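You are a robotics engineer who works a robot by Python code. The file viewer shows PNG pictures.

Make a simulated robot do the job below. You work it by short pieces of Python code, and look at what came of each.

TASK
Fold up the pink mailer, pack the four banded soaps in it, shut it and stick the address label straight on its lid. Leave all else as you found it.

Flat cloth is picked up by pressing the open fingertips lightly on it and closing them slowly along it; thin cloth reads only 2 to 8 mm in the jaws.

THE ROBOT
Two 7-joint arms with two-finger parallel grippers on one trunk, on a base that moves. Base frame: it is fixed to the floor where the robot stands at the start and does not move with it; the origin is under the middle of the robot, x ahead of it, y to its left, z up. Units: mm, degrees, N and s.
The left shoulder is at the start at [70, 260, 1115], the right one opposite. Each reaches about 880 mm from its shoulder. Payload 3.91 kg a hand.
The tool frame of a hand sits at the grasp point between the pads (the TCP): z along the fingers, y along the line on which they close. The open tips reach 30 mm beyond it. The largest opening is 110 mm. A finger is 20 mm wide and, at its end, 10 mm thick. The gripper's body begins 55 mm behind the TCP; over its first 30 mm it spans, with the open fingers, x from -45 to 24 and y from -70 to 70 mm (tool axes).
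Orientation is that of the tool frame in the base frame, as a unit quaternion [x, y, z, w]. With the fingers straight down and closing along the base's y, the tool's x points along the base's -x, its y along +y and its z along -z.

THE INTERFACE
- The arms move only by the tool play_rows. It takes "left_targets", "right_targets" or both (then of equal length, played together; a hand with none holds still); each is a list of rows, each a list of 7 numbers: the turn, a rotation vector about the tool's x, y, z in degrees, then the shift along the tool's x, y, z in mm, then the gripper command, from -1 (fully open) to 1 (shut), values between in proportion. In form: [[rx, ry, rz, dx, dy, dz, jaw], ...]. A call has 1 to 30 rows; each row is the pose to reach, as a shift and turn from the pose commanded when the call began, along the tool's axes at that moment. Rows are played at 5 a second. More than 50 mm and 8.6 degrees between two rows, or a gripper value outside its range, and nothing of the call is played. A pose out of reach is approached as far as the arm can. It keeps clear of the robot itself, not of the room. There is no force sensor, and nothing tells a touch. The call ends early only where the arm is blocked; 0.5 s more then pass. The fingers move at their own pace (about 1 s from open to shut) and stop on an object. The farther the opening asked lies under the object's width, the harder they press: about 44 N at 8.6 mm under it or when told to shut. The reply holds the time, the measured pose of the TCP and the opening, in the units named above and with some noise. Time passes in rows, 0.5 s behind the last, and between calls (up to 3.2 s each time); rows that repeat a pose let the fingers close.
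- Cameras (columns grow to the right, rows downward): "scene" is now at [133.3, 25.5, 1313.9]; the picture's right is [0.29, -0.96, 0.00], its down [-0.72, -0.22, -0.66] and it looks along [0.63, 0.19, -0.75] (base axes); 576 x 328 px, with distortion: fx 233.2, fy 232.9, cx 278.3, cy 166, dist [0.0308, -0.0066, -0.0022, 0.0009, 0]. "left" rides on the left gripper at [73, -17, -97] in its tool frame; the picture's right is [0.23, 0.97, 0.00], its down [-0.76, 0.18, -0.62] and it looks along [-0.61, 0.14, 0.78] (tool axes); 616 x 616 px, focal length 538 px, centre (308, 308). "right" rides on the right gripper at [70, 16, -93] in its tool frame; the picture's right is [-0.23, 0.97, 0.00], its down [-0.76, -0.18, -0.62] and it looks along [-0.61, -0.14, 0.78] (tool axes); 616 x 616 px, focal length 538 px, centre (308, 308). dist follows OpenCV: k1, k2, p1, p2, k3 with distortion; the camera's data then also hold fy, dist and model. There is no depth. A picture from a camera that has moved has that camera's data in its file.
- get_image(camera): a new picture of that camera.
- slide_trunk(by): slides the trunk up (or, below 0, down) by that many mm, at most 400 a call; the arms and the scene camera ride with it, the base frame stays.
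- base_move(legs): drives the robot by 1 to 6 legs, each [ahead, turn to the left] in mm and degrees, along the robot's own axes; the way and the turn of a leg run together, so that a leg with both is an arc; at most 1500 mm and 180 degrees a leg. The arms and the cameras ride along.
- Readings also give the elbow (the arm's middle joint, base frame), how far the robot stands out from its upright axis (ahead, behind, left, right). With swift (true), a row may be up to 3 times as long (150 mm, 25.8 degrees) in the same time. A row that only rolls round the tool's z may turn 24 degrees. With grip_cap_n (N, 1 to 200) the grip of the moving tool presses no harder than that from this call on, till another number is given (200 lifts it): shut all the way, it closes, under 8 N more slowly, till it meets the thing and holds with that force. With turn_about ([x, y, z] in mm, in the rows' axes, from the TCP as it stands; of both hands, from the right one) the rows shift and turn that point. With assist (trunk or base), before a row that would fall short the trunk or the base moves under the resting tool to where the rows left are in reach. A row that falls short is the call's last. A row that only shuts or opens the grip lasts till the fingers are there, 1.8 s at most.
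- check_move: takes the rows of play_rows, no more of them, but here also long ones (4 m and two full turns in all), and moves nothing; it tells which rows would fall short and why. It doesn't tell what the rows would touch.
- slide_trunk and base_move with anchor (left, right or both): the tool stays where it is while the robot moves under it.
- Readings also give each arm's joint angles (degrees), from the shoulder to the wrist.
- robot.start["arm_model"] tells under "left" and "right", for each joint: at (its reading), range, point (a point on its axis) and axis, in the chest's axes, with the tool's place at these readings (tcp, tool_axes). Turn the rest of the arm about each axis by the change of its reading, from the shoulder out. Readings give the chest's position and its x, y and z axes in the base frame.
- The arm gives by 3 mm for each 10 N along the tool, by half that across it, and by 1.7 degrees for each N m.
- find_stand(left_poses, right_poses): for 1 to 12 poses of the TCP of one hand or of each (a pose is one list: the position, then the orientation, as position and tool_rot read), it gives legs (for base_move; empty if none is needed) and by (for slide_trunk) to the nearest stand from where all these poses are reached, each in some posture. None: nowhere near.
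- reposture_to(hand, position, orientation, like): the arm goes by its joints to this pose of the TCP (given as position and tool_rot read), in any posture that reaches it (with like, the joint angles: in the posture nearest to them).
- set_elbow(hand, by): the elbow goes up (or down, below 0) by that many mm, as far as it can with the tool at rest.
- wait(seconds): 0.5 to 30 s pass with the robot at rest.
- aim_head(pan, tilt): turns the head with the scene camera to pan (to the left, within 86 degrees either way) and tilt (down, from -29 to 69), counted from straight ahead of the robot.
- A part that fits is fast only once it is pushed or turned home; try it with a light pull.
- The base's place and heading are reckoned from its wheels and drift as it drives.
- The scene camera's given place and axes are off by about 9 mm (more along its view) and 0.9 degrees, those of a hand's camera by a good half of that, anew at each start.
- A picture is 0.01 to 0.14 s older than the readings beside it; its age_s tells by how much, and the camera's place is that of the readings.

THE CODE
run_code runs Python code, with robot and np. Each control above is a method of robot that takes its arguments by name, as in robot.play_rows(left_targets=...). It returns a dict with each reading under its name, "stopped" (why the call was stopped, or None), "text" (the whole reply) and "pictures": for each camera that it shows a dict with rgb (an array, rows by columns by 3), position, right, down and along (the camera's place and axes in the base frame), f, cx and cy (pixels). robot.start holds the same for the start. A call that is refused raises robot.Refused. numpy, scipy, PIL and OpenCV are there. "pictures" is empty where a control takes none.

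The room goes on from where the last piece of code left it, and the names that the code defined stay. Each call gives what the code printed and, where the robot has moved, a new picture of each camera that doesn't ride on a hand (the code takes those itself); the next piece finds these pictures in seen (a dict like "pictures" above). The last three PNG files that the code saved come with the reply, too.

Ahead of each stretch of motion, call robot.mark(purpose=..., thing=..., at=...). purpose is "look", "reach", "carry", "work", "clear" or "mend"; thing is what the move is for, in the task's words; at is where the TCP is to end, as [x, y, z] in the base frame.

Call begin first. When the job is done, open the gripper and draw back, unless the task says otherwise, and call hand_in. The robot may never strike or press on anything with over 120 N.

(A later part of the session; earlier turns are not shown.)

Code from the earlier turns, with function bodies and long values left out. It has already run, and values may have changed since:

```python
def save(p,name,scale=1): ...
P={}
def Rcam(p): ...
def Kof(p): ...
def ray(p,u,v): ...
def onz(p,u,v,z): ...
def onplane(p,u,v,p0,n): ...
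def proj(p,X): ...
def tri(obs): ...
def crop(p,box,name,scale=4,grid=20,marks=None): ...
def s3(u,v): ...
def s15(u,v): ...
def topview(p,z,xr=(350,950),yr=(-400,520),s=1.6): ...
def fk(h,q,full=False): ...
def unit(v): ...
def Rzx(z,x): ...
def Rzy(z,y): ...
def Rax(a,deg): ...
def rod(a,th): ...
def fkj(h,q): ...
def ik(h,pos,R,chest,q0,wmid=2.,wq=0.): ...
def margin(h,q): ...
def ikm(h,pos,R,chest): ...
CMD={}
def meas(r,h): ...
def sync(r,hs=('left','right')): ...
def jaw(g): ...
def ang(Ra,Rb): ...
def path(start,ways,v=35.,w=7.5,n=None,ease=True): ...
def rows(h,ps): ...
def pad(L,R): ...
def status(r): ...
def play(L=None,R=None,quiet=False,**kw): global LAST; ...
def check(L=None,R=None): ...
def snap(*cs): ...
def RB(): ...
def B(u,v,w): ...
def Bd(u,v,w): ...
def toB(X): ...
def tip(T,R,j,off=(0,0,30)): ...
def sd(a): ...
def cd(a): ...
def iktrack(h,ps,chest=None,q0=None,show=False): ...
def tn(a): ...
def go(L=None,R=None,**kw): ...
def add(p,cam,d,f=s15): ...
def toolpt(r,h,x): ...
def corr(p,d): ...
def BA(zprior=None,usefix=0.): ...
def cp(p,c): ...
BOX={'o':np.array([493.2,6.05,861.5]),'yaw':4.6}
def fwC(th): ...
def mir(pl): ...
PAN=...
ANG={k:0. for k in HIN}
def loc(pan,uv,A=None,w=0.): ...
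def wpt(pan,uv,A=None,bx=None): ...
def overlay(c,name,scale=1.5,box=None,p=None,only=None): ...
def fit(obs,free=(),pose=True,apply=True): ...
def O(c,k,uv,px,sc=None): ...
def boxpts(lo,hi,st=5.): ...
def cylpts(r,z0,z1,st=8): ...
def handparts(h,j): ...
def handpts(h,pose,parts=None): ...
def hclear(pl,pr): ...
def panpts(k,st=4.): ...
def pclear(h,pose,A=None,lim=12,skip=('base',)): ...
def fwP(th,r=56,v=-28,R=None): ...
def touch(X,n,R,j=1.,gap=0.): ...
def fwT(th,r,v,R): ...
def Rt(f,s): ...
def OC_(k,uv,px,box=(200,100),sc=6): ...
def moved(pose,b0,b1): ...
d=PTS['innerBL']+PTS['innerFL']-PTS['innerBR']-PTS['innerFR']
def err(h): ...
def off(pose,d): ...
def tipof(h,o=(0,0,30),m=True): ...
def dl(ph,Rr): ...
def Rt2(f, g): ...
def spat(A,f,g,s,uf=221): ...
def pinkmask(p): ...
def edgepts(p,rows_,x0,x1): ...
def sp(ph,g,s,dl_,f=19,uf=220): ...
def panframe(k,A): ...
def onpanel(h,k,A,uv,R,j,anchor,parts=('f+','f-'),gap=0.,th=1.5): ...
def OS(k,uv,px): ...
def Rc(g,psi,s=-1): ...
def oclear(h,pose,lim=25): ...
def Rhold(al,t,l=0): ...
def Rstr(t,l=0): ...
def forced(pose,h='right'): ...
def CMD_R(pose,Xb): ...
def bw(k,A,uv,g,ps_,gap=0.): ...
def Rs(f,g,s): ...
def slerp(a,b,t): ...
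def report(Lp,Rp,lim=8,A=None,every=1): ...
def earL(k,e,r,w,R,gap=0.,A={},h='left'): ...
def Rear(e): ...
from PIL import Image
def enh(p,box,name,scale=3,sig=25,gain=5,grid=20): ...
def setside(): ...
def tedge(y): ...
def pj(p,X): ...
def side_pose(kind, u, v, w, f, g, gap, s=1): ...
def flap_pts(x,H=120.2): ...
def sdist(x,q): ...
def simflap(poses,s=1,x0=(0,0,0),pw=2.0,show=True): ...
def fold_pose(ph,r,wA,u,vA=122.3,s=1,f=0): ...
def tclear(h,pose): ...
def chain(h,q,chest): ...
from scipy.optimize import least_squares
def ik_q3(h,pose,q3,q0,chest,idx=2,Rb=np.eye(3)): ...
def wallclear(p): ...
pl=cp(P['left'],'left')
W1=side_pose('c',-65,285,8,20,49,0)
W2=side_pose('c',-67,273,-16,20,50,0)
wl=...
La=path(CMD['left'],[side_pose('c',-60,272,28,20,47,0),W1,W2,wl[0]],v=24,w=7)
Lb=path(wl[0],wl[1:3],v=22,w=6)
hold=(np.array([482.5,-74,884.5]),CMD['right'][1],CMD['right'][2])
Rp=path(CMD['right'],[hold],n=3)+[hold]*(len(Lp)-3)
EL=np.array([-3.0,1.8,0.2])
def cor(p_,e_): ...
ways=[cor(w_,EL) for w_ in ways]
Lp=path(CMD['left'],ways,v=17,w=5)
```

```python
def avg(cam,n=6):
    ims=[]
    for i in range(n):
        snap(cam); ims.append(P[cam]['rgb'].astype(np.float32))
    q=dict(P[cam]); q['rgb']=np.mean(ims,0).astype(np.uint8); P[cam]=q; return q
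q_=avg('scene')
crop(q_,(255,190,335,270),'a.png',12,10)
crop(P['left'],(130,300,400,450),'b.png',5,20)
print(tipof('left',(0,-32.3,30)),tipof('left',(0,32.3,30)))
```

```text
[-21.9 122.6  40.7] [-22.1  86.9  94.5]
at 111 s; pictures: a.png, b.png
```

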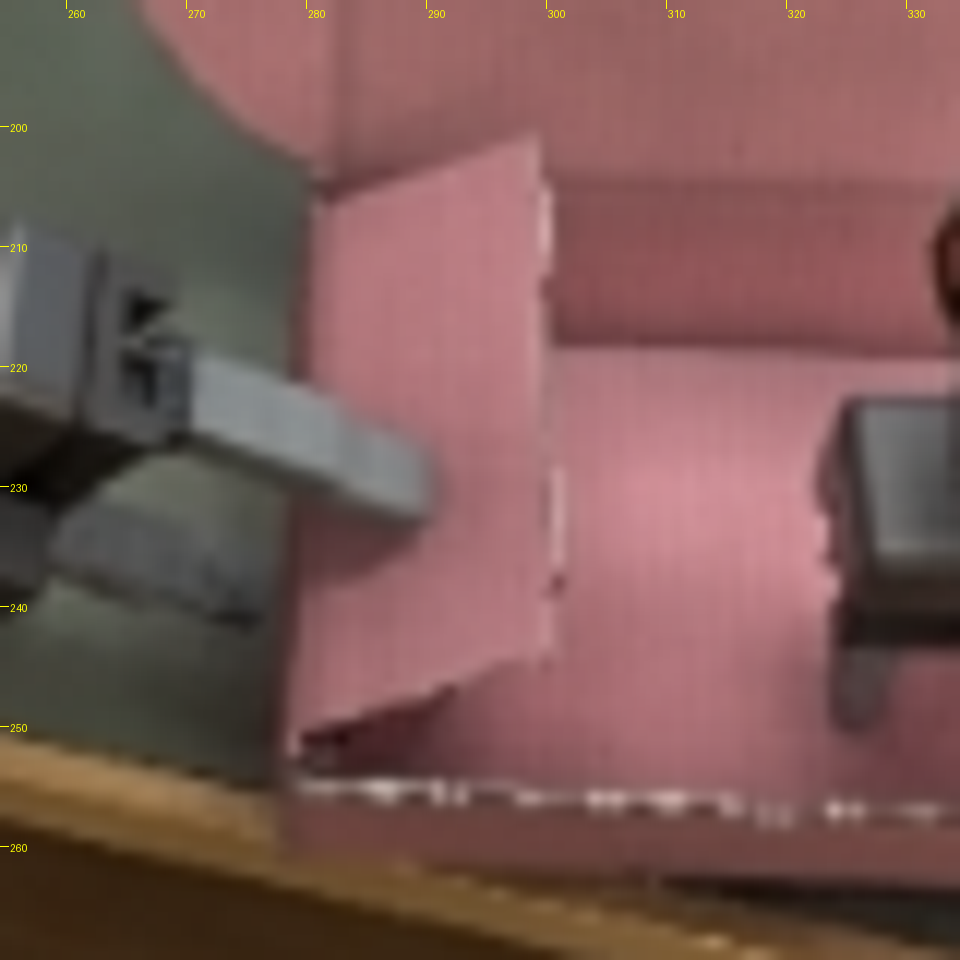

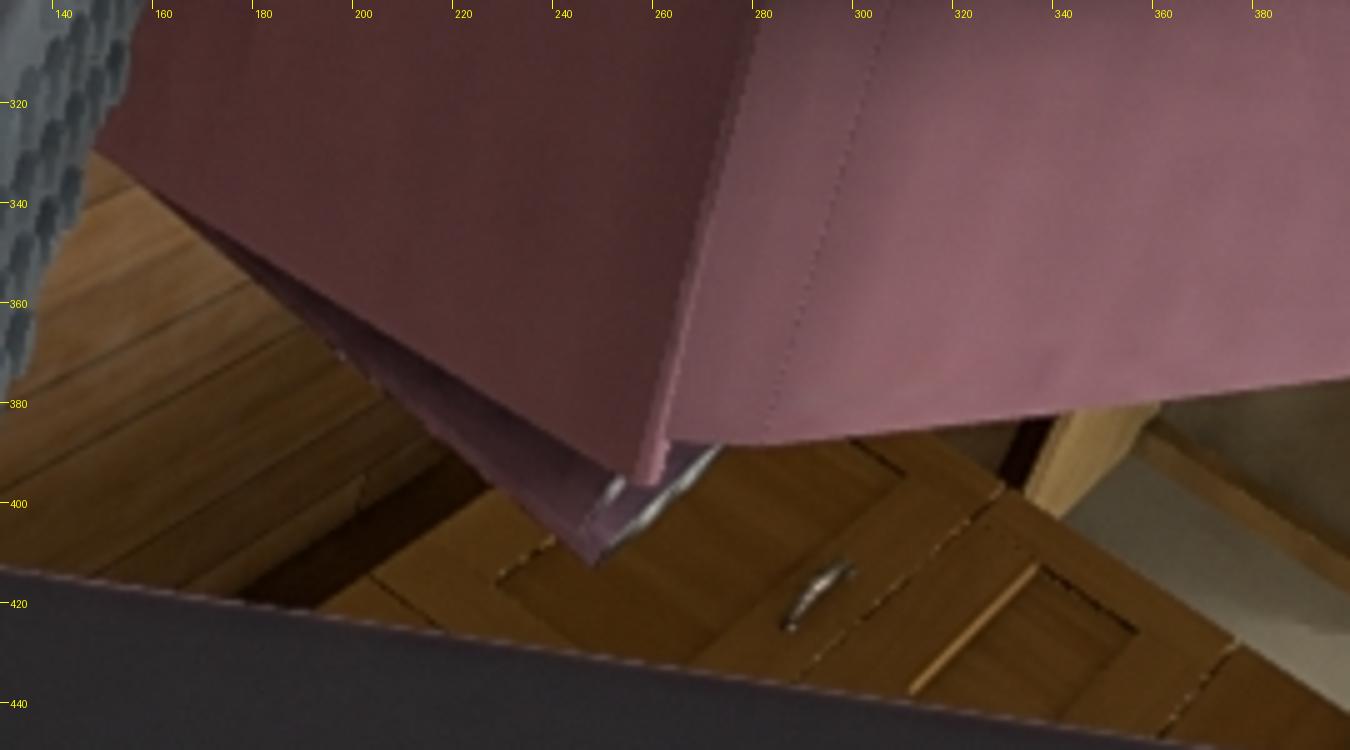

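```python
q_=avg('left',5); pl=cp(q_,'left')
crop(q_,(230,375,290,420),'b.png',20,5)
for e_ in (85,90,100,110,120,135):
    A_=dict(ANG); A_['eFL']=e_
    a=pj(pl,wpt('eFL',(-145.5,118),A_)); b=pj(pl,wpt('eFL',(-144.7,133),A_))
    print(e_,np.round(a,1),np.round(b,1),round(np.degrees(np.arctan2(a[1]-b[1],b[0]-a[0]))))
save(avg('right',3),'right.png',1.5)
```

```text
85 [237.3 417.6] [244.1 390.3] 76
90 [237.3 417.6] [246.9 387.9] 72
100 [237.3 417.6] [251.9 383.9] 67
110 [237.3 417.6] [256.3 380.9] 63
120 [237.3 417.6] [260.  379.2] 59
135 [237.3 417.6] [263.8 378.7] 56
at 111 s; pictures: b.png, right.png
```

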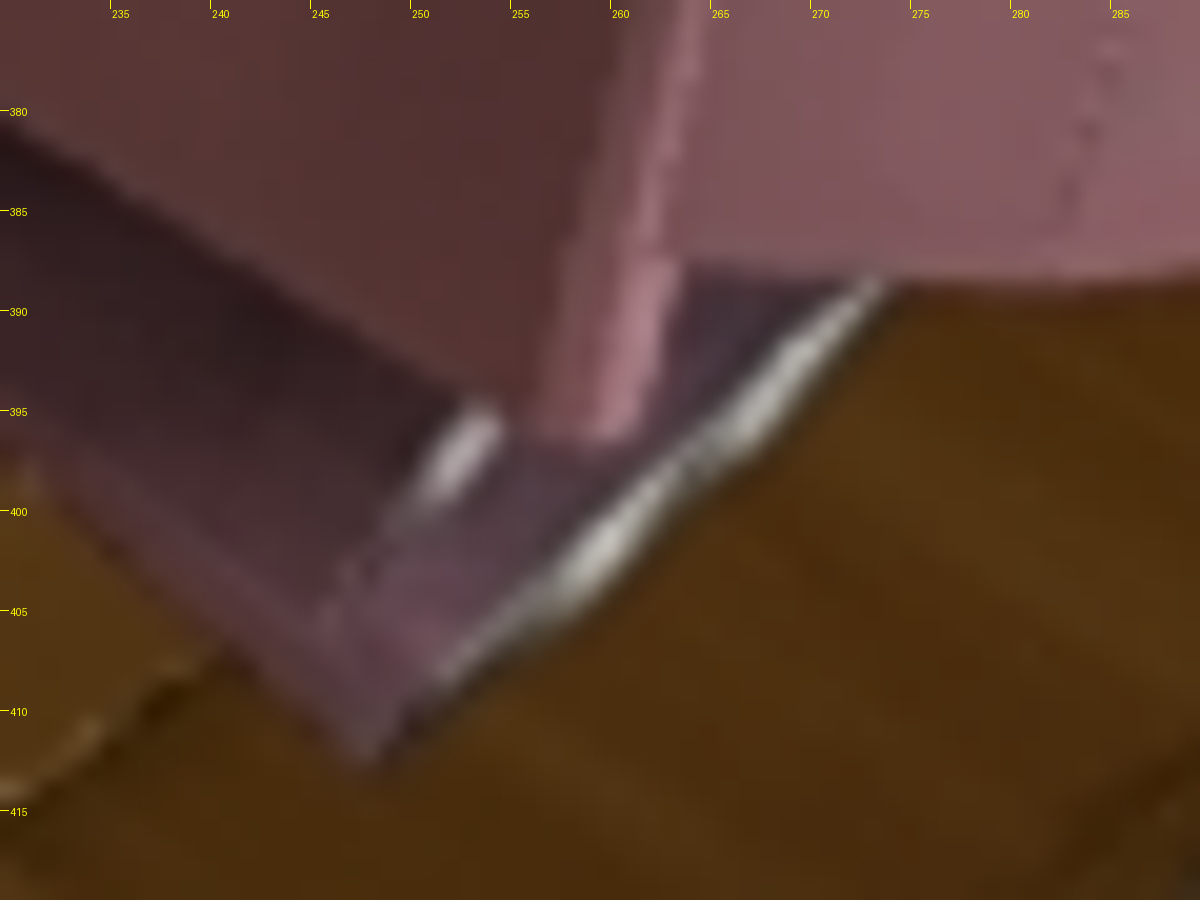

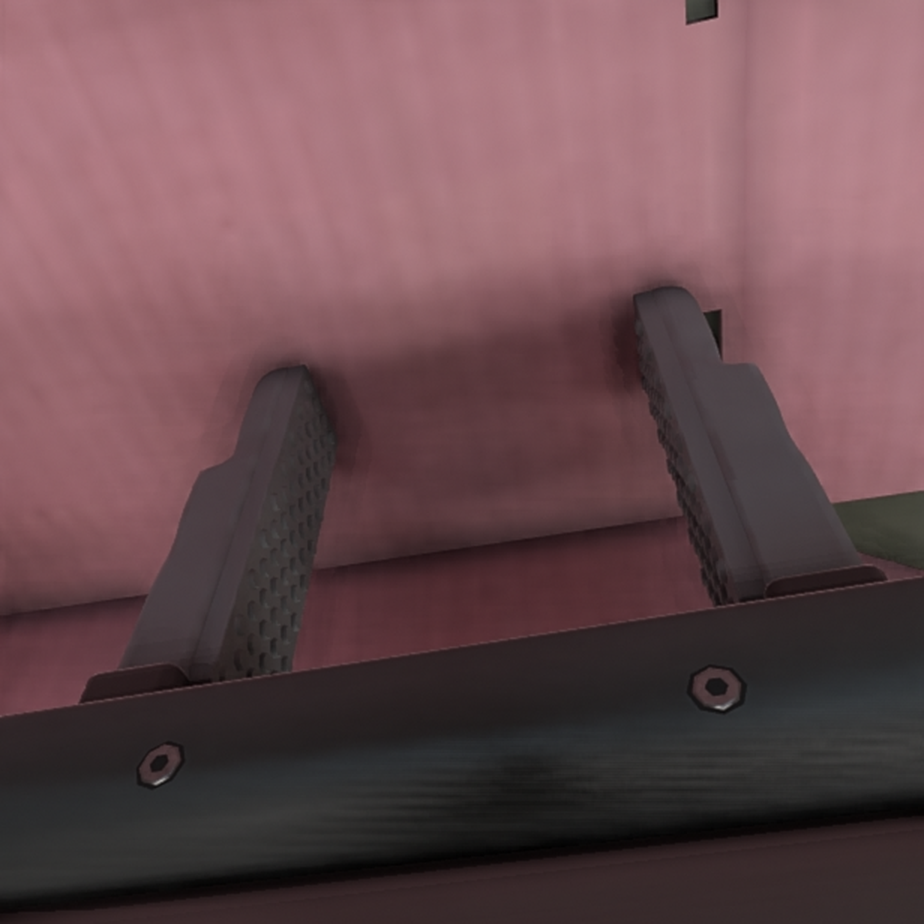

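```python
from PIL import ImageDraw
def ovl(p,box,name,scale,polys,gam=1.0):
    x0,y0,x1,y1=box
    im=np.clip(255*(p['rgb'][y0:y1,x0:x1]/255.)**gam,0,255).astype(np.uint8)
    im=Image.fromarray(im).resize(((x1-x0)*scale,(y1-y0)*scale),Image.BICUBIC); d=ImageDraw.Draw(im)
    for pts,col in polys:
        uv=[pj(p,X_) for X_ in pts]; uv=[((a-x0+.5)*scale,(b-y0+.5)*scale) for a,b in uv]
        d.line(uv+uv[:1],fill=col,width=1)
    im.save(name)
def ppoly(k,**kw):
    A_=dict(ANG); A_.update(kw); return [wpt(k,uv,A_) for uv in PAN[k]]
ps=cp(avg('scene',10),'scene')
ovl(ps,(265,225,315,268),'a.png',20,[(ppoly('eFL',eFL=90,front=85),'cyan'),(ppoly('eFL',eFL=110,front=85),'yellow'),(ppoly('eFL',eFL=130,front=85),'lime'),(ppoly('front',front=85),'white')],gam=0.6)
ovl(ps,(265,225,315,268),'b.png',20,[],gam=0.6)
A_=dict(ANG); a=pj(pl,wpt('front',(-148,118),A_)); b=pj(pl,wpt('front',(-148,100),A_)); print(a,b,np.degrees(np.arctan2(a[1]-b[1],b[0]-a[0])))
```

```text
(np.float64(243.16392778677942), np.float64(422.4267353646047)) (np.float64(275.76080406189226), np.float64(392.3760725334042)) 42.672581626033995
at 111 s; pictures: a.png, b.png
```

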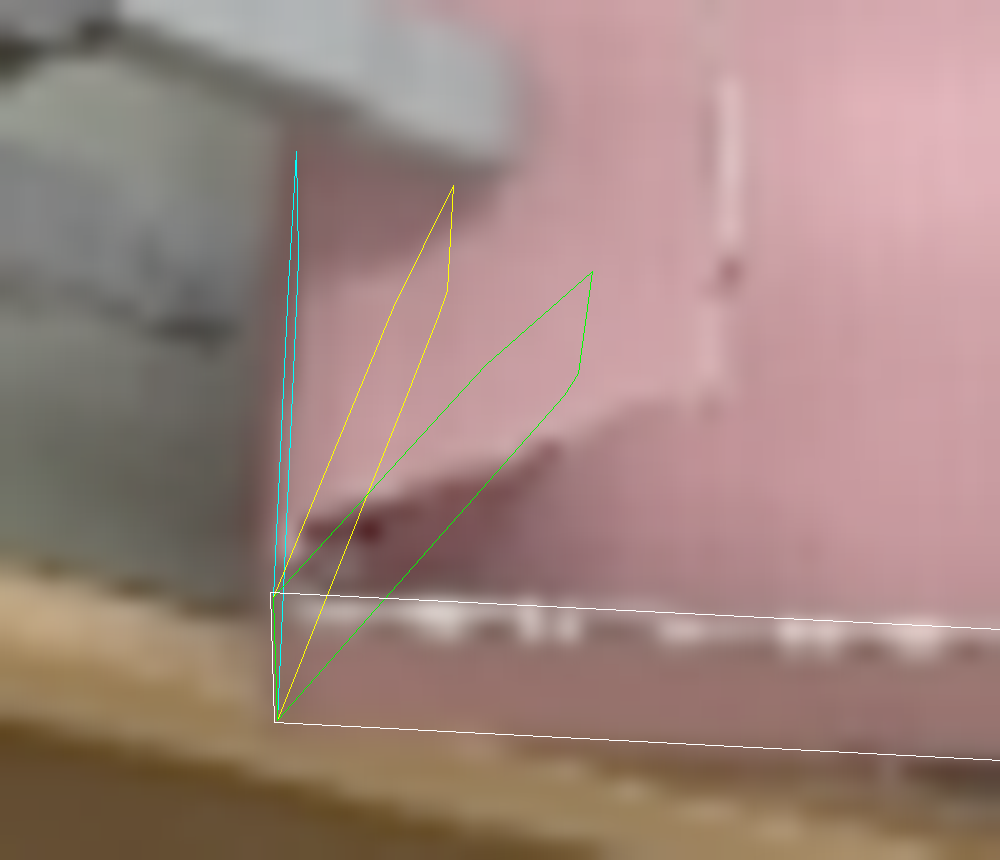

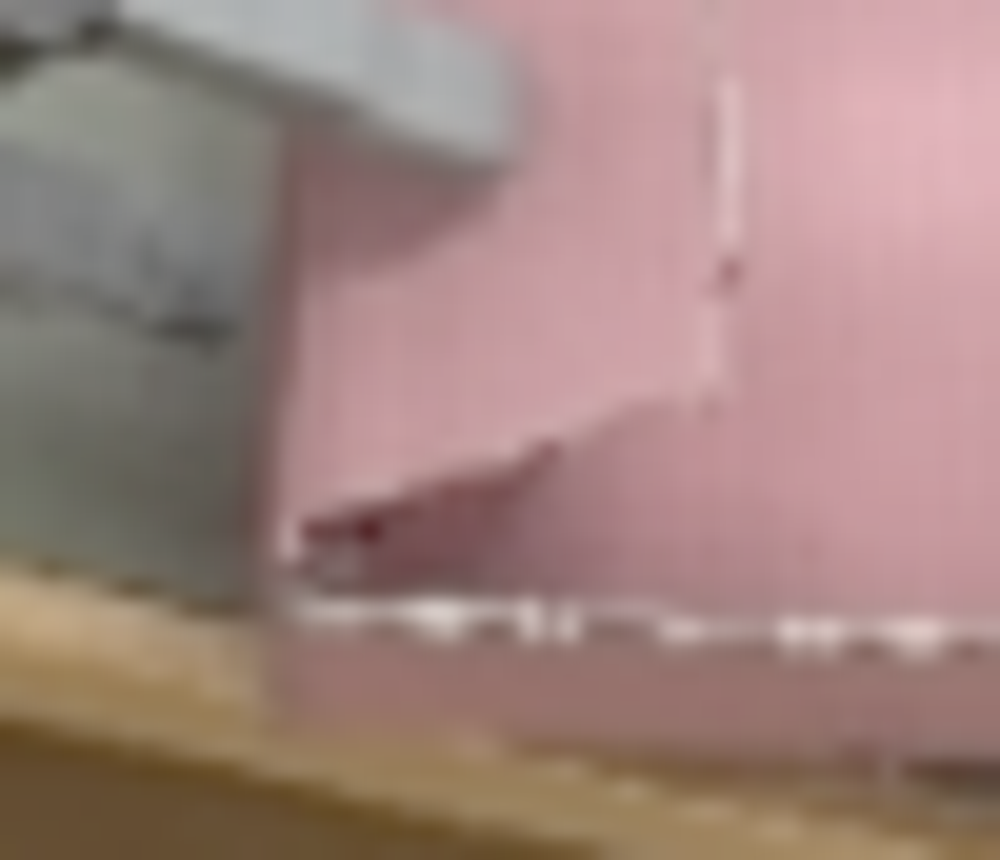

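```python
def wptw(k,uv,w_,A_):
    p0=wpt(k,uv,A_); a=wpt(k,(uv[0]+1,uv[1]),A_)-p0; b=wpt(k,(uv[0],uv[1]+1),A_)-p0
    return p0+w_*np.cross(a,b)
def linedist(p,X0,X1,px):
    a=np.array(pj(p,X0)); b=np.array(pj(p,X1)); d=(b-a)/np.linalg.norm(b-a); q=np.array(px)-a; return d[0]*q[1]-d[1]*q[0]
def res(y):
    A_=dict(ANG); A_.update(oL=y[0],tL=y[1],iL=y[2])
    o_=[]
    for px in [(256.5,396),(277,300),(351,3)]: o_.append(linedist(pl,wptw('oL',(-78,189.6),-2,A_),wptw('oL',(20,189.6),-2,A_),px))
    for px in [(282,388),(305,308),(395,3)]: o_.append(linedist(pl,wptw('iL',(-78,196.9),-2,A_),wptw('iL',(20,196.9),-2,A_),px))
    for px in [(607,140),(531,258)]: o_.append(linedist(pl,wptw('iL',(-70,265),-2,A_),wptw('iL',(20,265),-2,A_),px))
    return o_
s_=least_squares(res,[90,30,30]); print(s_.x,np.round(s_.fun,1))
A_=dict(ANG); A_.update(oL=s_.x[0],tL=s_.x[1],iL=s_.x[2])
I_=toB(wptw('iL',(-22,196.9),-2,A_)); E_=toB(wptw('iL',(-22,265),-2,A_)); Bp=tipof('left',(0,32.3,30))
d=(E_-I_)/np.linalg.norm(E_-I_); print(I_,E_,'r',(Bp-I_)@d,'off',np.cross(d,Bp-I_)[0])
print('outer at w41',toB(wptw('oL',(-22,161),-2,A_)))
ovl(pl,(0,0,616,460),'a.png',2,[([wptw(k,uv,-2,A_) for uv in PAN[k]],'cyan') for k in('oL','tL','iL')],gam=0.7)
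```

```text
[95.4 50.2 -6.5] [ 2.2 -1.  -0.6 -0.2 -0.5  0.5  2.7 -3.1]
Traceback (most recent call last):
  File "code91", line 15, in <module>
    I_=toB(wptw('iL',(-22,196.9),-2,A_)); E_=toB(wptw('iL',(-22,265),-2,A_)); Bp=tipof('left',(0,32.3,30))
  File "code6", line 61, in toB
    def toB(X): return RB().T@(np.array(X)-BOX['o'])
                       ~~~~~~^^~~~~~~~~~~~~~~~~~~~~~
ValueError: matmul: Input operand 1 has a mismatch in its core dimension 0, with gufunc signature (n?,k),(k,m?)->(n?,m?) (size 1 is different from 3)
at 111 s; pictures: none, as the robot has not moved
```

```python
def wptw(k,uv,w_,A_):
    f_=lambda q:np.ravel(wpt(k,q,A_)); p0=f_(uv); a=f_((uv[0]+1,uv[1]))-p0; b=f_((uv[0],uv[1]+1))-p0
    return p0+w_*np.cross(a,b)
def res2(y): return res(y)+[0.2*(y[1]-y[2])]
s_=least_squares(res2,[90,30,30]); print(s_.x,np.round(s_.fun,1))
A_=dict(ANG); A_.update(oL=s_.x[0],tL=s_.x[1],iL=s_.x[2])
I_=toB(wptw('iL',(-22,196.9),-2,A_)); E_=toB(wptw('iL',(-22,265),-2,A_)); Bp=tipof('left',(0,32.3,30))
d=(E_-I_)/np.linalg.norm(E_-I_); print(I_,E_,'r',(Bp-I_)@d,'off',np.cross(d,Bp-I_)[0])
print('outer at w41',toB(wptw('oL',(-22,161),-2,A_)))
ovl(pl,(0,0,616,460),'a.png',2,[([wptw(k,uv,-2,A_) for uv in PAN[k]],'cyan') for k in('oL','tL','iL')],gam=0.7)
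```

```text
[94.4 28.9 18.1] [ 3.9  0.9  2.1 -2.4 -3.1 -3.2  2.6 -3.2  2.2]
[-22.  112.1  76.9] [-22.   58.9 119.3] r 30.75577470969657 off 1.9287501015550372
outer at w41 [-22.  119.1  40.8]
at 111 s; pictures: a.png
```

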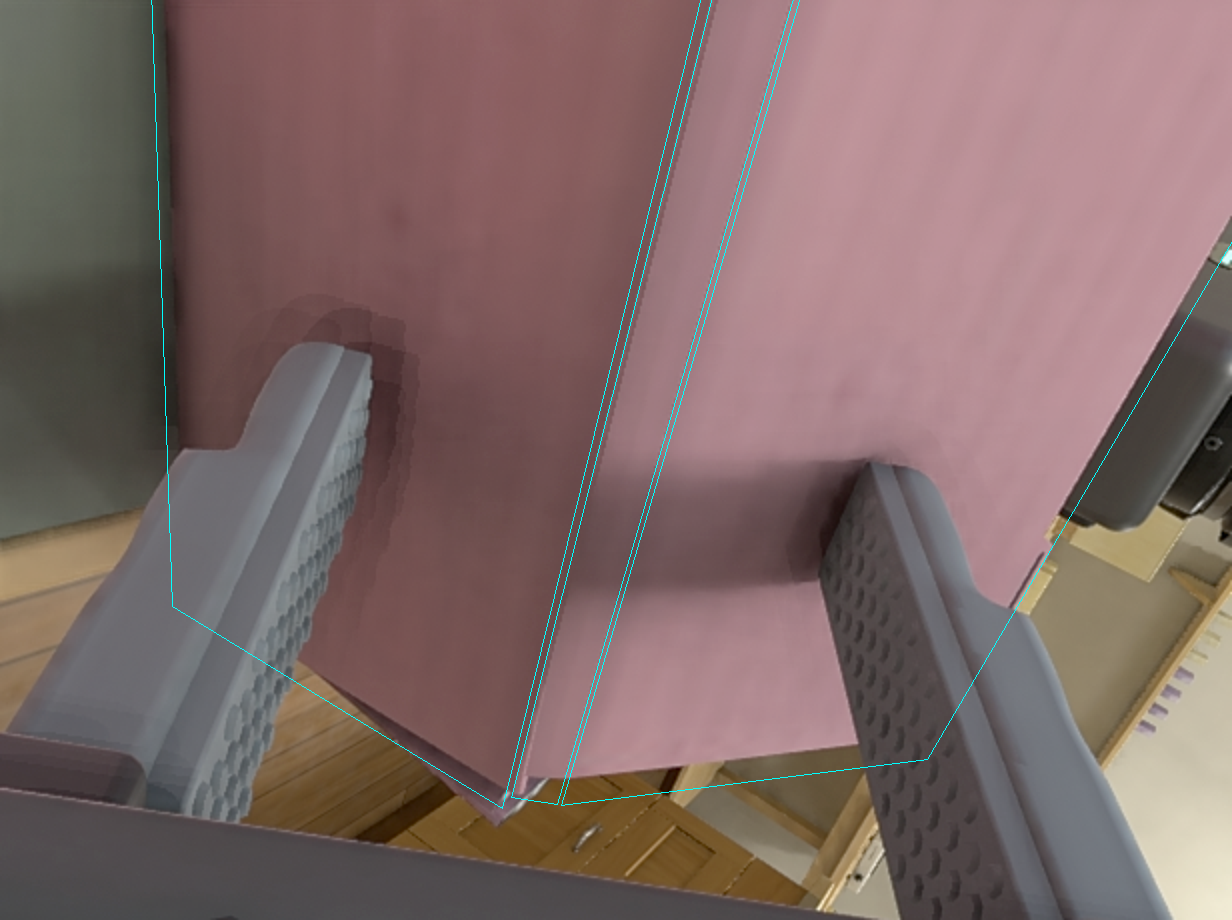

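```python
EL=np.array([0.3,1.3,2.0])   # measured minus commanded
for ph,r_,wA in [(62,28.5,40),(72,28,39.5),(82,27.5,39)]: print(ph,np.round(fold_pose(ph,r_,wA,-22,vA=121.5)[1:],1))
Lp=[cor(fold_pose(ph,r_,wA,-22,vA=121.5)[0],EL) for ph,r_,wA in [(62,28.5,40),(76,27.5,39.5)]]
print([round((1-p_[2])*55,1) for p_ in Lp])
robot.mark(purpose='work',thing='left side flap of the pink mailer',at=[float(a) for a in Lp[-1][0]])
r=go(L=Lp)
gp=r['left_finger_gap']; print(tipof('left',(0,-gp/2,30)),tipof('left',(0,gp/2,30)))
ps=cp(avg('scene',6),'scene'); pl=cp(avg('left',3),'left')
ovl(ps,(265,195,325,268),'a.png',14,[],gam=0.7)
ovl(pl,(0,0,616,460),'b.png',2,[],gam=0.7)
```

```text
62 [58.4 59.6]
72 [55.8 55.3]
82 [52.9 51.2]
[58.4, 54.3]
every row is in reach
left at [439.7 120.2 942.4] err [-0.3  0.2  3.3] aerr 0.7 gap 55.2 q [  56.   44. -109.  101.   -3.    0.  -39.]
right at [482.7 -74.1 892.8] err [ 0.2 -0.1  8.3] aerr 0.3 gap 62.1 q [  75.    3. -123.   76.  -54.   -7.  -31.]
chest [-3.4, 0.1, 1413.3] t 112.0 stopped None
[-22.7 120.4  40.5] [-22.8  88.3  85.3]
at 112 s; pictures: scene, a.png, b.png
```

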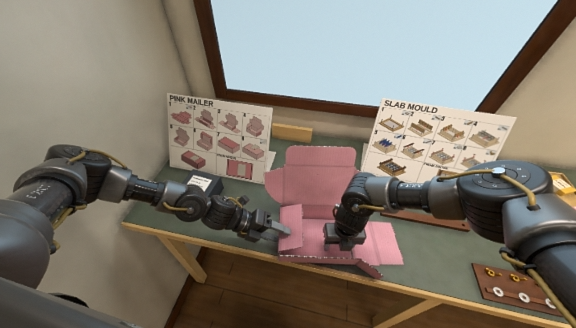

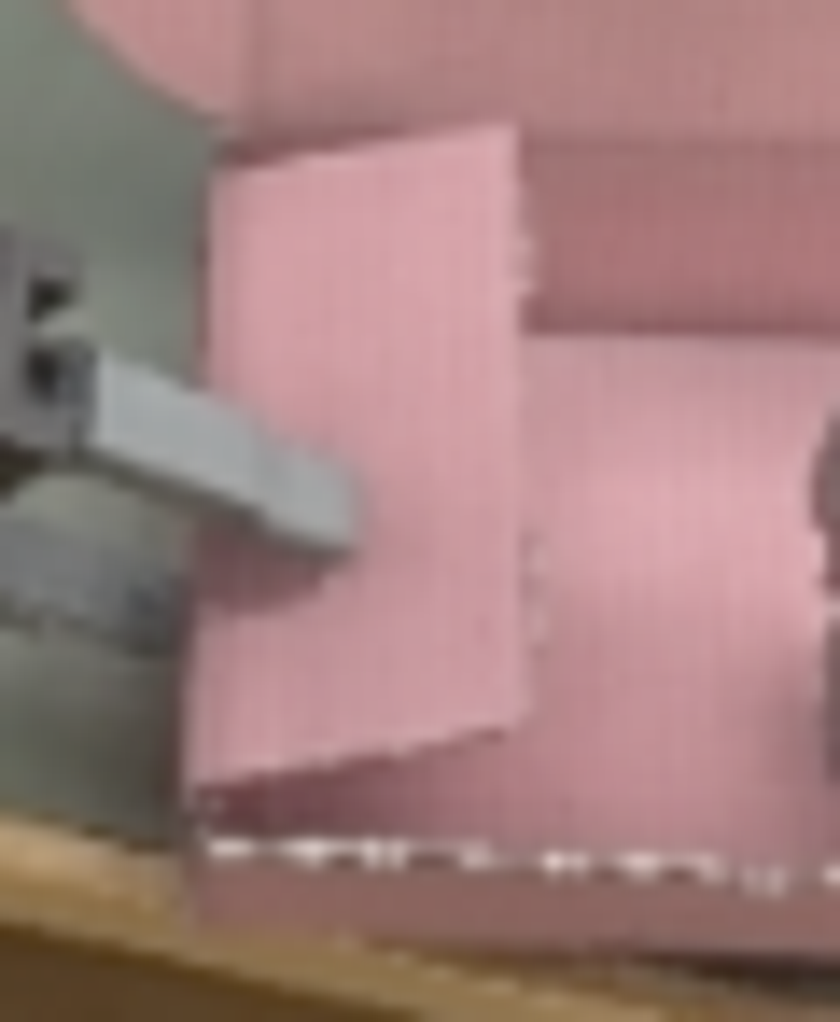

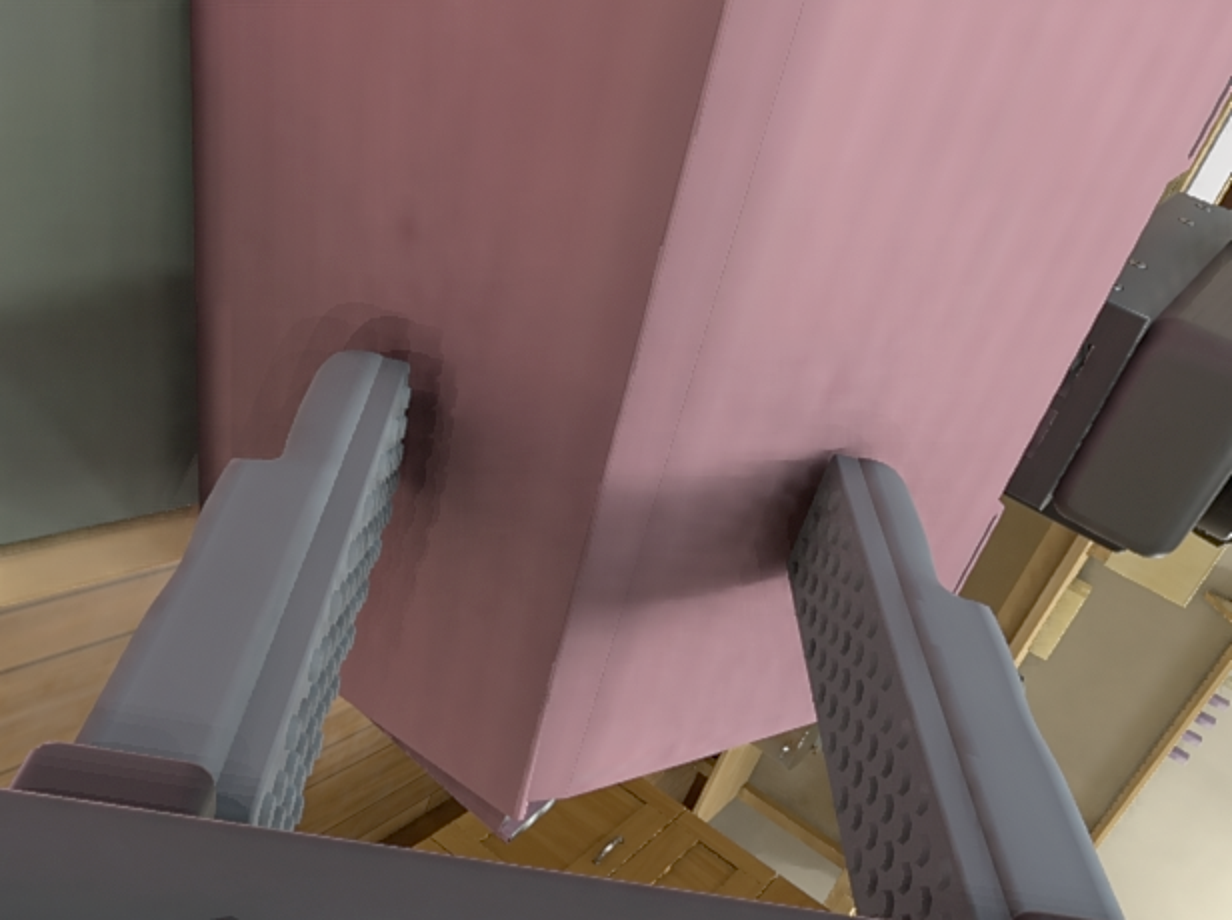

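```python
crop(P['left'],(230,385,290,430),'b.png',20,5)
ovl(ps,(265,225,315,268),'a.png',20,[(ppoly('eFL',eFL=100,front=85),'cyan'),(ppoly('eFL',eFL=115,front=85),'yellow'),(ppoly('eFL',eFL=130,front=85),'lime')],gam=0.6)
for e_ in (90,100,110,120,135):
    A_=dict(ANG); A_['eFL']=e_; A_['front']=85
    a=pj(pl,wpt('eFL',(-145.5,118),A_)); b=pj(pl,wpt('eFL',(-144.7,133),A_))
    print(e_,np.round(a,1),np.round(b,1),round(np.degrees(np.arctan2(a[1]-b[1],b[0]-a[0]))))
```

```text
90 [242.  420.9] [250.8 390.1] 74
100 [242.  420.9] [256.1 386.2] 68
110 [242.  420.9] [260.8 383.4] 63
120 [242.  420.9] [264.8 381.8] 60
135 [242.  420.9] [269.1 381.7] 55
at 112 s; pictures: b.png, a.png
```

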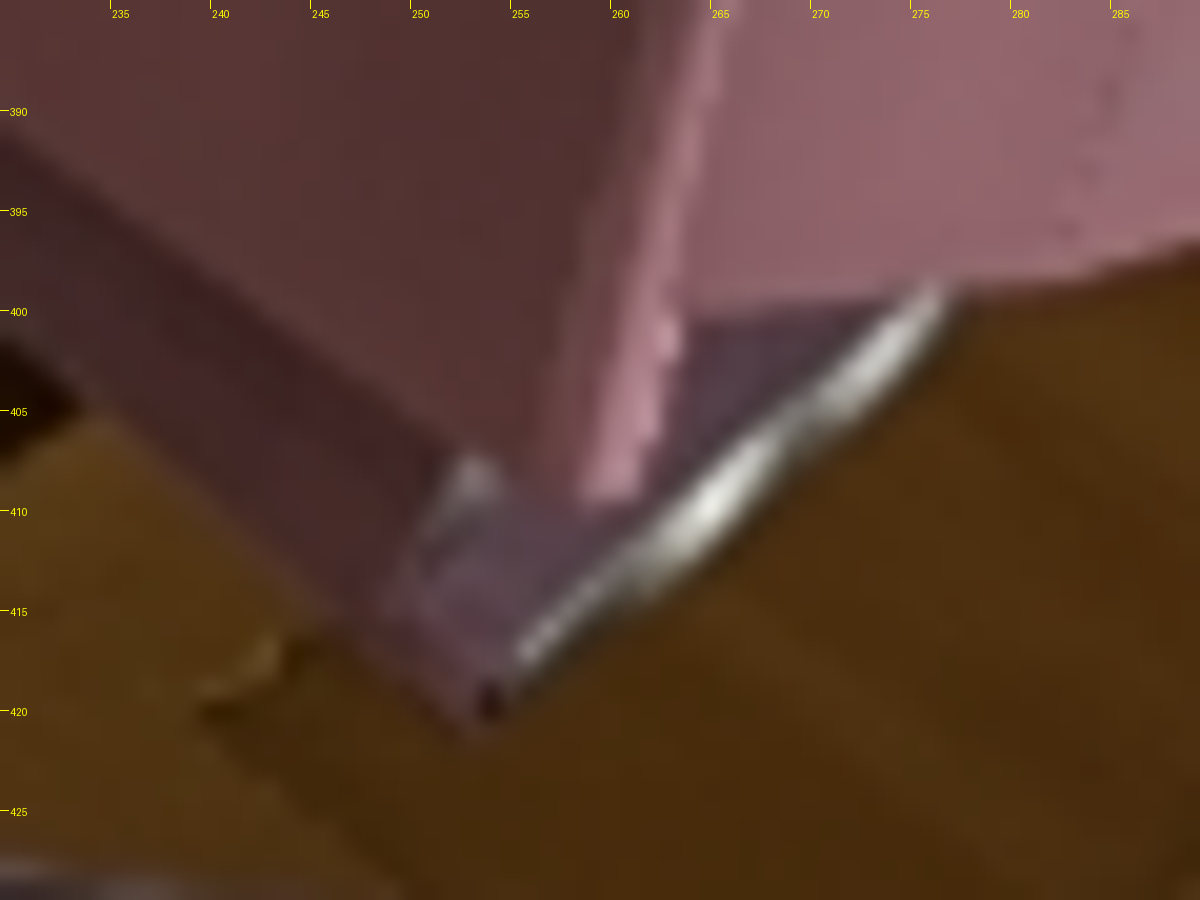

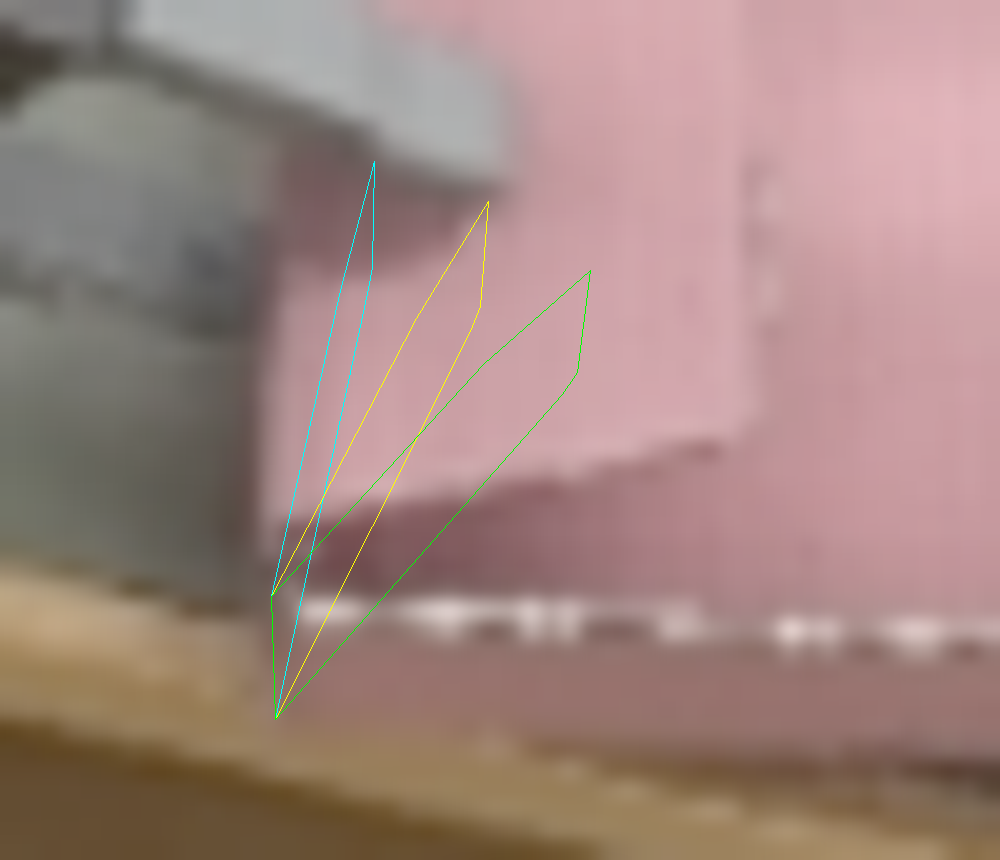

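```python
BOX['o']=B(0,-2.0,0)      # box lies 2 mm further right than modelled
EL=np.array([-0.3,0.3,3.0])
def foldrows(seq,u,vA,s=1,lead=0.5,e_=None,f=0):
    ps_=[fold_pose(ph,r_,wA,u,vA=vA,s=s,f=f) for ph,r_,wA in seq]
    print([(round(a[1],1),round(a[2],1)) for a in ps_])
    gs=[a[1] for a in ps_]; out=[]
    for i,a in enumerate(ps_):
        g_=gs[i]+(lead*(gs[i+1]-gs[i]) if i+1<len(gs) else 0)
        out.append((a[0][0]-(e_ if e_ is not None else 0),a[0][1],jaw(g_)))
    return out
seq=[(82,24.5,40.5),(96,24.3,41),(110,24.3,41),(122,24.8,41)]
Lp=foldrows(seq,-22,122.3,e_=EL)
print([round((1-p_[2])*55,1) for p_ in Lp],hclear(Lp[-1],CMD['right']))
robot.mark(purpose='work',thing='left side flap of the pink mailer',at=[float(a) for a in Lp[-1][0]])
r=go(L=Lp)
gp=r['left_finger_gap']; print(tipof('left',(0,-gp/2,30)),tipof('left',(0,gp/2,30)))
ps=cp(avg('scene',6),'scene'); pl=cp(avg('left',3),'left')
ovl(ps,(265,195,325,268),'a.png',14,[],gam=0.7)
ovl(pl,(0,0,616,460),'b.png',2,[],gam=0.7)
```

```text
[(np.float64(50.0), np.float64(51.8)), (np.float64(45.3), np.float64(45.3)), (np.float64(40.6), np.float64(39.3)), (np.float64(36.4), np.float64(33.5))]
[47.7, 43.0, 38.5, 36.4] (81.6, 'f+', 'body')
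every row is in reach
left at [442.9 113.  941.5] err [ 0.3 -0.3  6.5] aerr 0.7 gap 36.9 q [  67.   36. -112.  104.  -24.  -16.  -24.]
right at [482.7 -74.1 892.8] err [ 0.2 -0.1  8.3] aerr 0.3 gap 62.1 q [  75.    3. -123.   76.  -54.   -7.  -31.]
chest [-4.5, 0.5, 1412.5] t 113.3 stopped None
[-21.5 121.4  44.3] [-21.4  90.9  65. ]
at 114 s; pictures: scene, a.png, b.png
```

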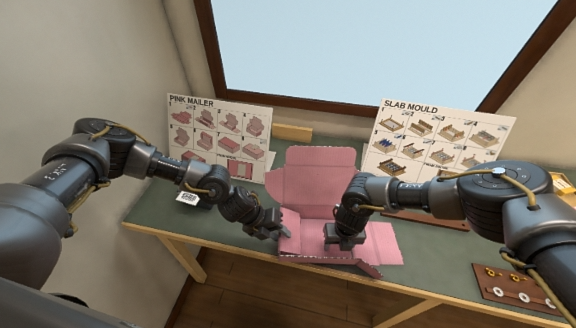

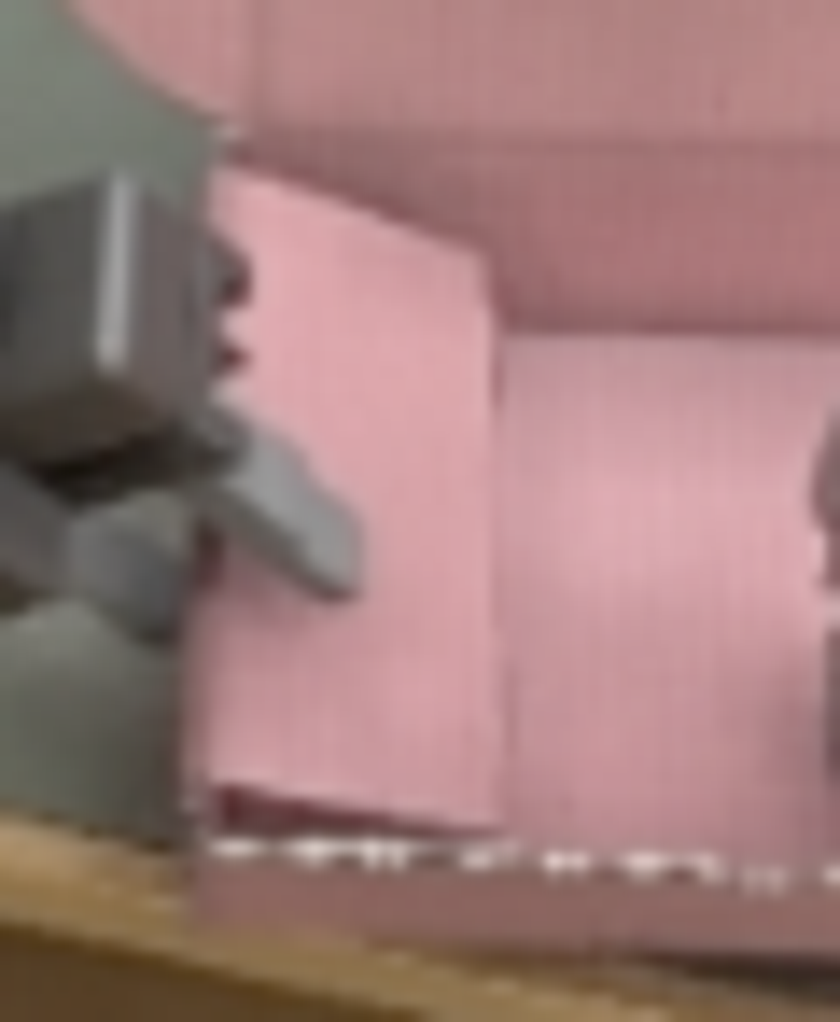

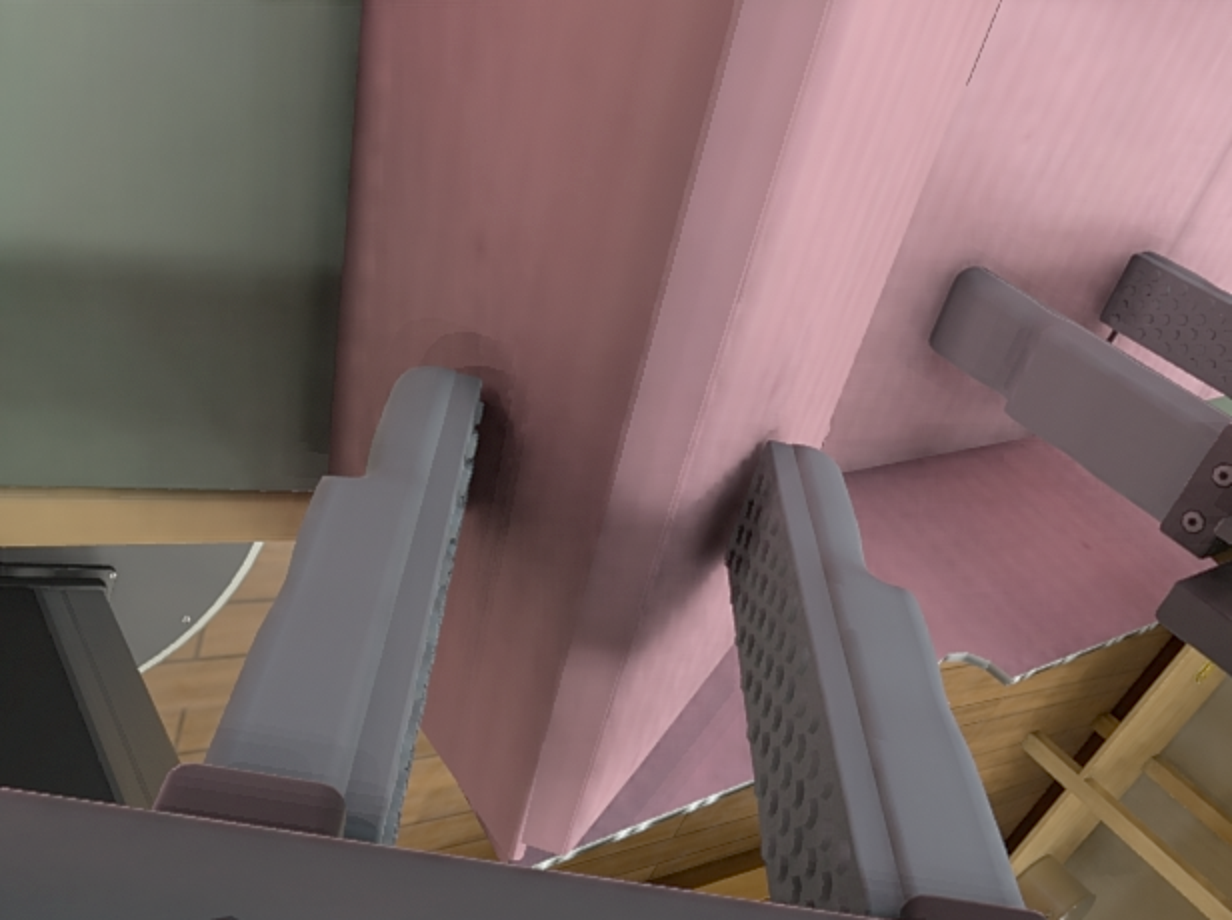

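```python
seq=[(134,27,41),(145,31,38),(154,35.5,34),(162,39,30.5),(170,39,30.5),(177,38.5,31),(181,38.3,31.2)]
Lp=foldrows(seq,-22,121.8,lead=0.5)
ez=[5,4.5,4,3,2.5,2,2]
Lp=[(p_[0]-np.array([0,-0.3,z_]),p_[1],p_[2]) for p_,z_ in zip(Lp,ez)]
Lp[-2]=(Lp[-2][0],Lp[-2][1],jaw(10)); Lp[-1]=(Lp[-1][0],Lp[-1][1],jaw(5.5))
print([round((1-p_[2])*55,1) for p_ in Lp],hclear(Lp[-1],CMD['right']),pclear('left',Lp[-1],skip=('base','oL','tL','iL','eFL','eBL')))
print(toB(Lp[-1][0]),RB().T@Lp[-1][1])
```

```text
[(np.float64(31.8), np.float64(25.3)), (np.float64(29.0), np.float64(18.2)), (np.float64(26.3), np.float64(12.7)), (np.float64(22.5), np.float64(8.7)), (np.float64(17.2), np.float64(4.6)), (np.float64(12.4), np.float64(1.0)), (np.float64(9.7), np.float64(-1.1))]
[30.4, 27.6, 24.4, 19.9, 14.8, 10.0, 5.5] (43.0, 'body', 'body') {}
[-21.9 116.7  59.1] [[ 1.  0. -0.]
 [ 0. -1.  0.]
 [ 0. -0. -1.]]
at 114 s; pictures: none, as the robot has not moved
```

```python
Lp[0]=(Lp[0][0],Lp[0][1],jaw(31.2)); Lp[1]=(Lp[1][0],Lp[1][1],jaw(27.8))
robot.mark(purpose='work',thing='left side flap of the pink mailer',at=[float(a) for a in Lp[-1][0]])
r=go(L=Lp)
gp=r['left_finger_gap']; print(tipof('left',(0,-gp/2,30)),tipof('left',(0,gp/2,30)))
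ps=cp(avg('scene',6),'scene'); pl=cp(avg('left',3),'left')
ovl(ps,(255,185,335,268),'a.png',10,[],gam=0.7)
ovl(pl,(0,0,616,460),'b.png',2,[],gam=0.7)
print(r['text'][-300:])
```

```text
every row is in reach
left at [445.  103.7 939. ] err [ 0.9 -3.1 17.9] aerr 1.7 gap 21.9 q [  77.   12. -116.   94.  -61.  -14.    6.]
right at [482.6 -74.1 892.8] err [ 0.1 -0.1  8.3] aerr 0.5 gap 62.1 q [  75.    3. -123.   76.  -53.   -7.  -32.]
chest [-4.7, -1.4, 1414.0] t 115.4 stopped None
[-21.8 124.1  46.9] [-21.8 102.2  47.1]
's z of: [190.0, -170.0]
trunk travel left (down, up): [-923.0, 17.0]
robot x, y, heading: [-2.8, -2.6, 0.0]
stands out: [582.0, 284.0, 381.0, 333.0]
chest position: [-4.7, -1.4, 1414.0]
chest axes: [[1.0, -0.0003, 0.0037], [0.0003, 1.0, 0.0005], [-0.0037, -0.0005, 1.0]]
head pan, tilt: [17.0, 48.5]
at 115 s; pictures: scene, a.png, b.png
```

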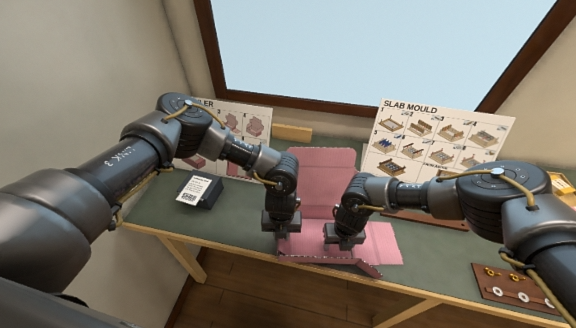

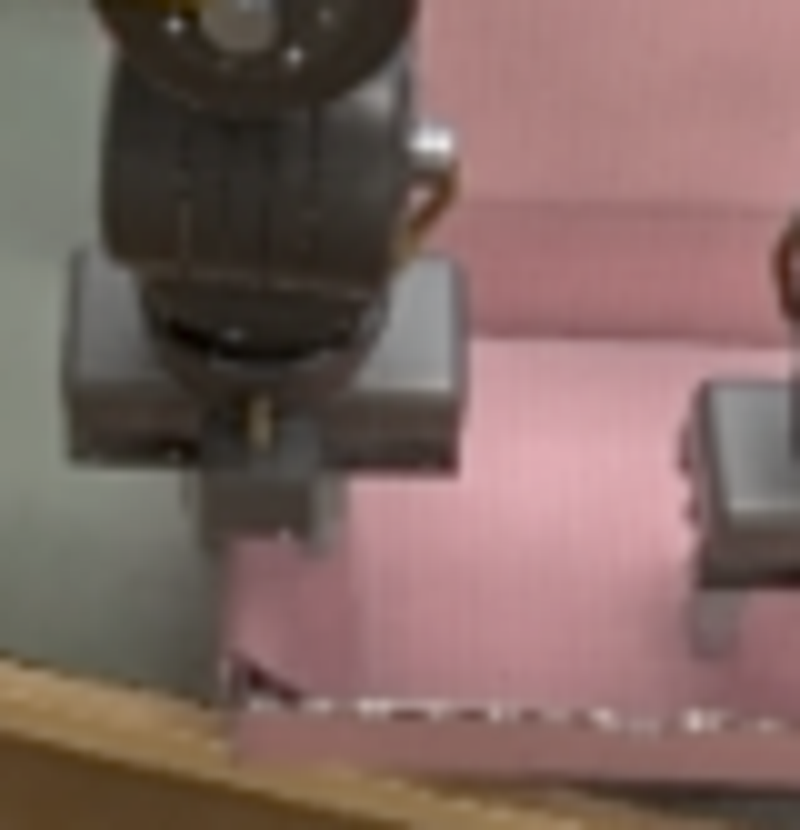

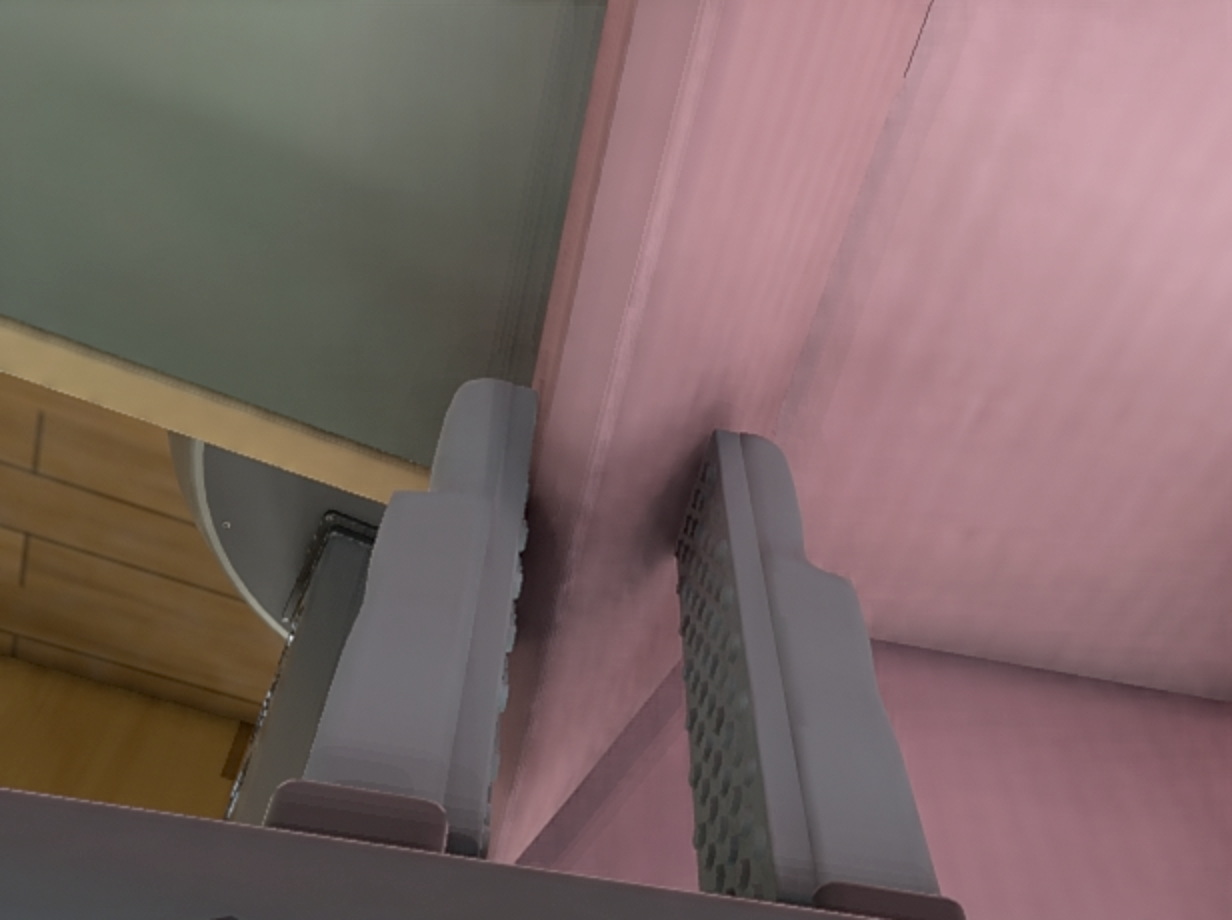

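```python
c0=CMD['left']; tgt=(c0[0]+np.array([0,0,17.5]),c0[1],jaw(5.5))
Lp=path(c0,[tgt],n=3)+[tgt]
robot.mark(purpose='mend',thing='left side flap of the pink mailer',at=[float(a) for a in tgt[0]])
r=go(L=Lp)
gp=r['left_finger_gap']; print(tipof('left',(0,-gp/2,30)),tipof('left',(0,gp/2,30)))
ps=cp(avg('scene',6),'scene'); pl=cp(avg('left',3),'left')
ovl(ps,(255,185,335,268),'a.png',10,[],gam=0.7)
ovl(pl,(0,0,616,460),'b.png',2,[],gam=0.7)
```

```text
every row is in reach
left at [443.6 104.5 939.1] err [-0.5 -2.3  0.5] aerr 1.1 gap 17.0 q [  77.   12. -116.   95.  -62.  -15.    7.]
right at [482.6 -74.1 893.1] err [ 0.1 -0.1  8.6] aerr 0.4 gap 62.1 q [  75.    3. -123.   76.  -53.   -7.  -32.]
chest [-1.9, -0.3, 1414.7] t 116.9 stopped None
[-22.8 123.1  47.1] [-22.8 106.1  47.1]
at 118 s; pictures: scene, a.png, b.png
```

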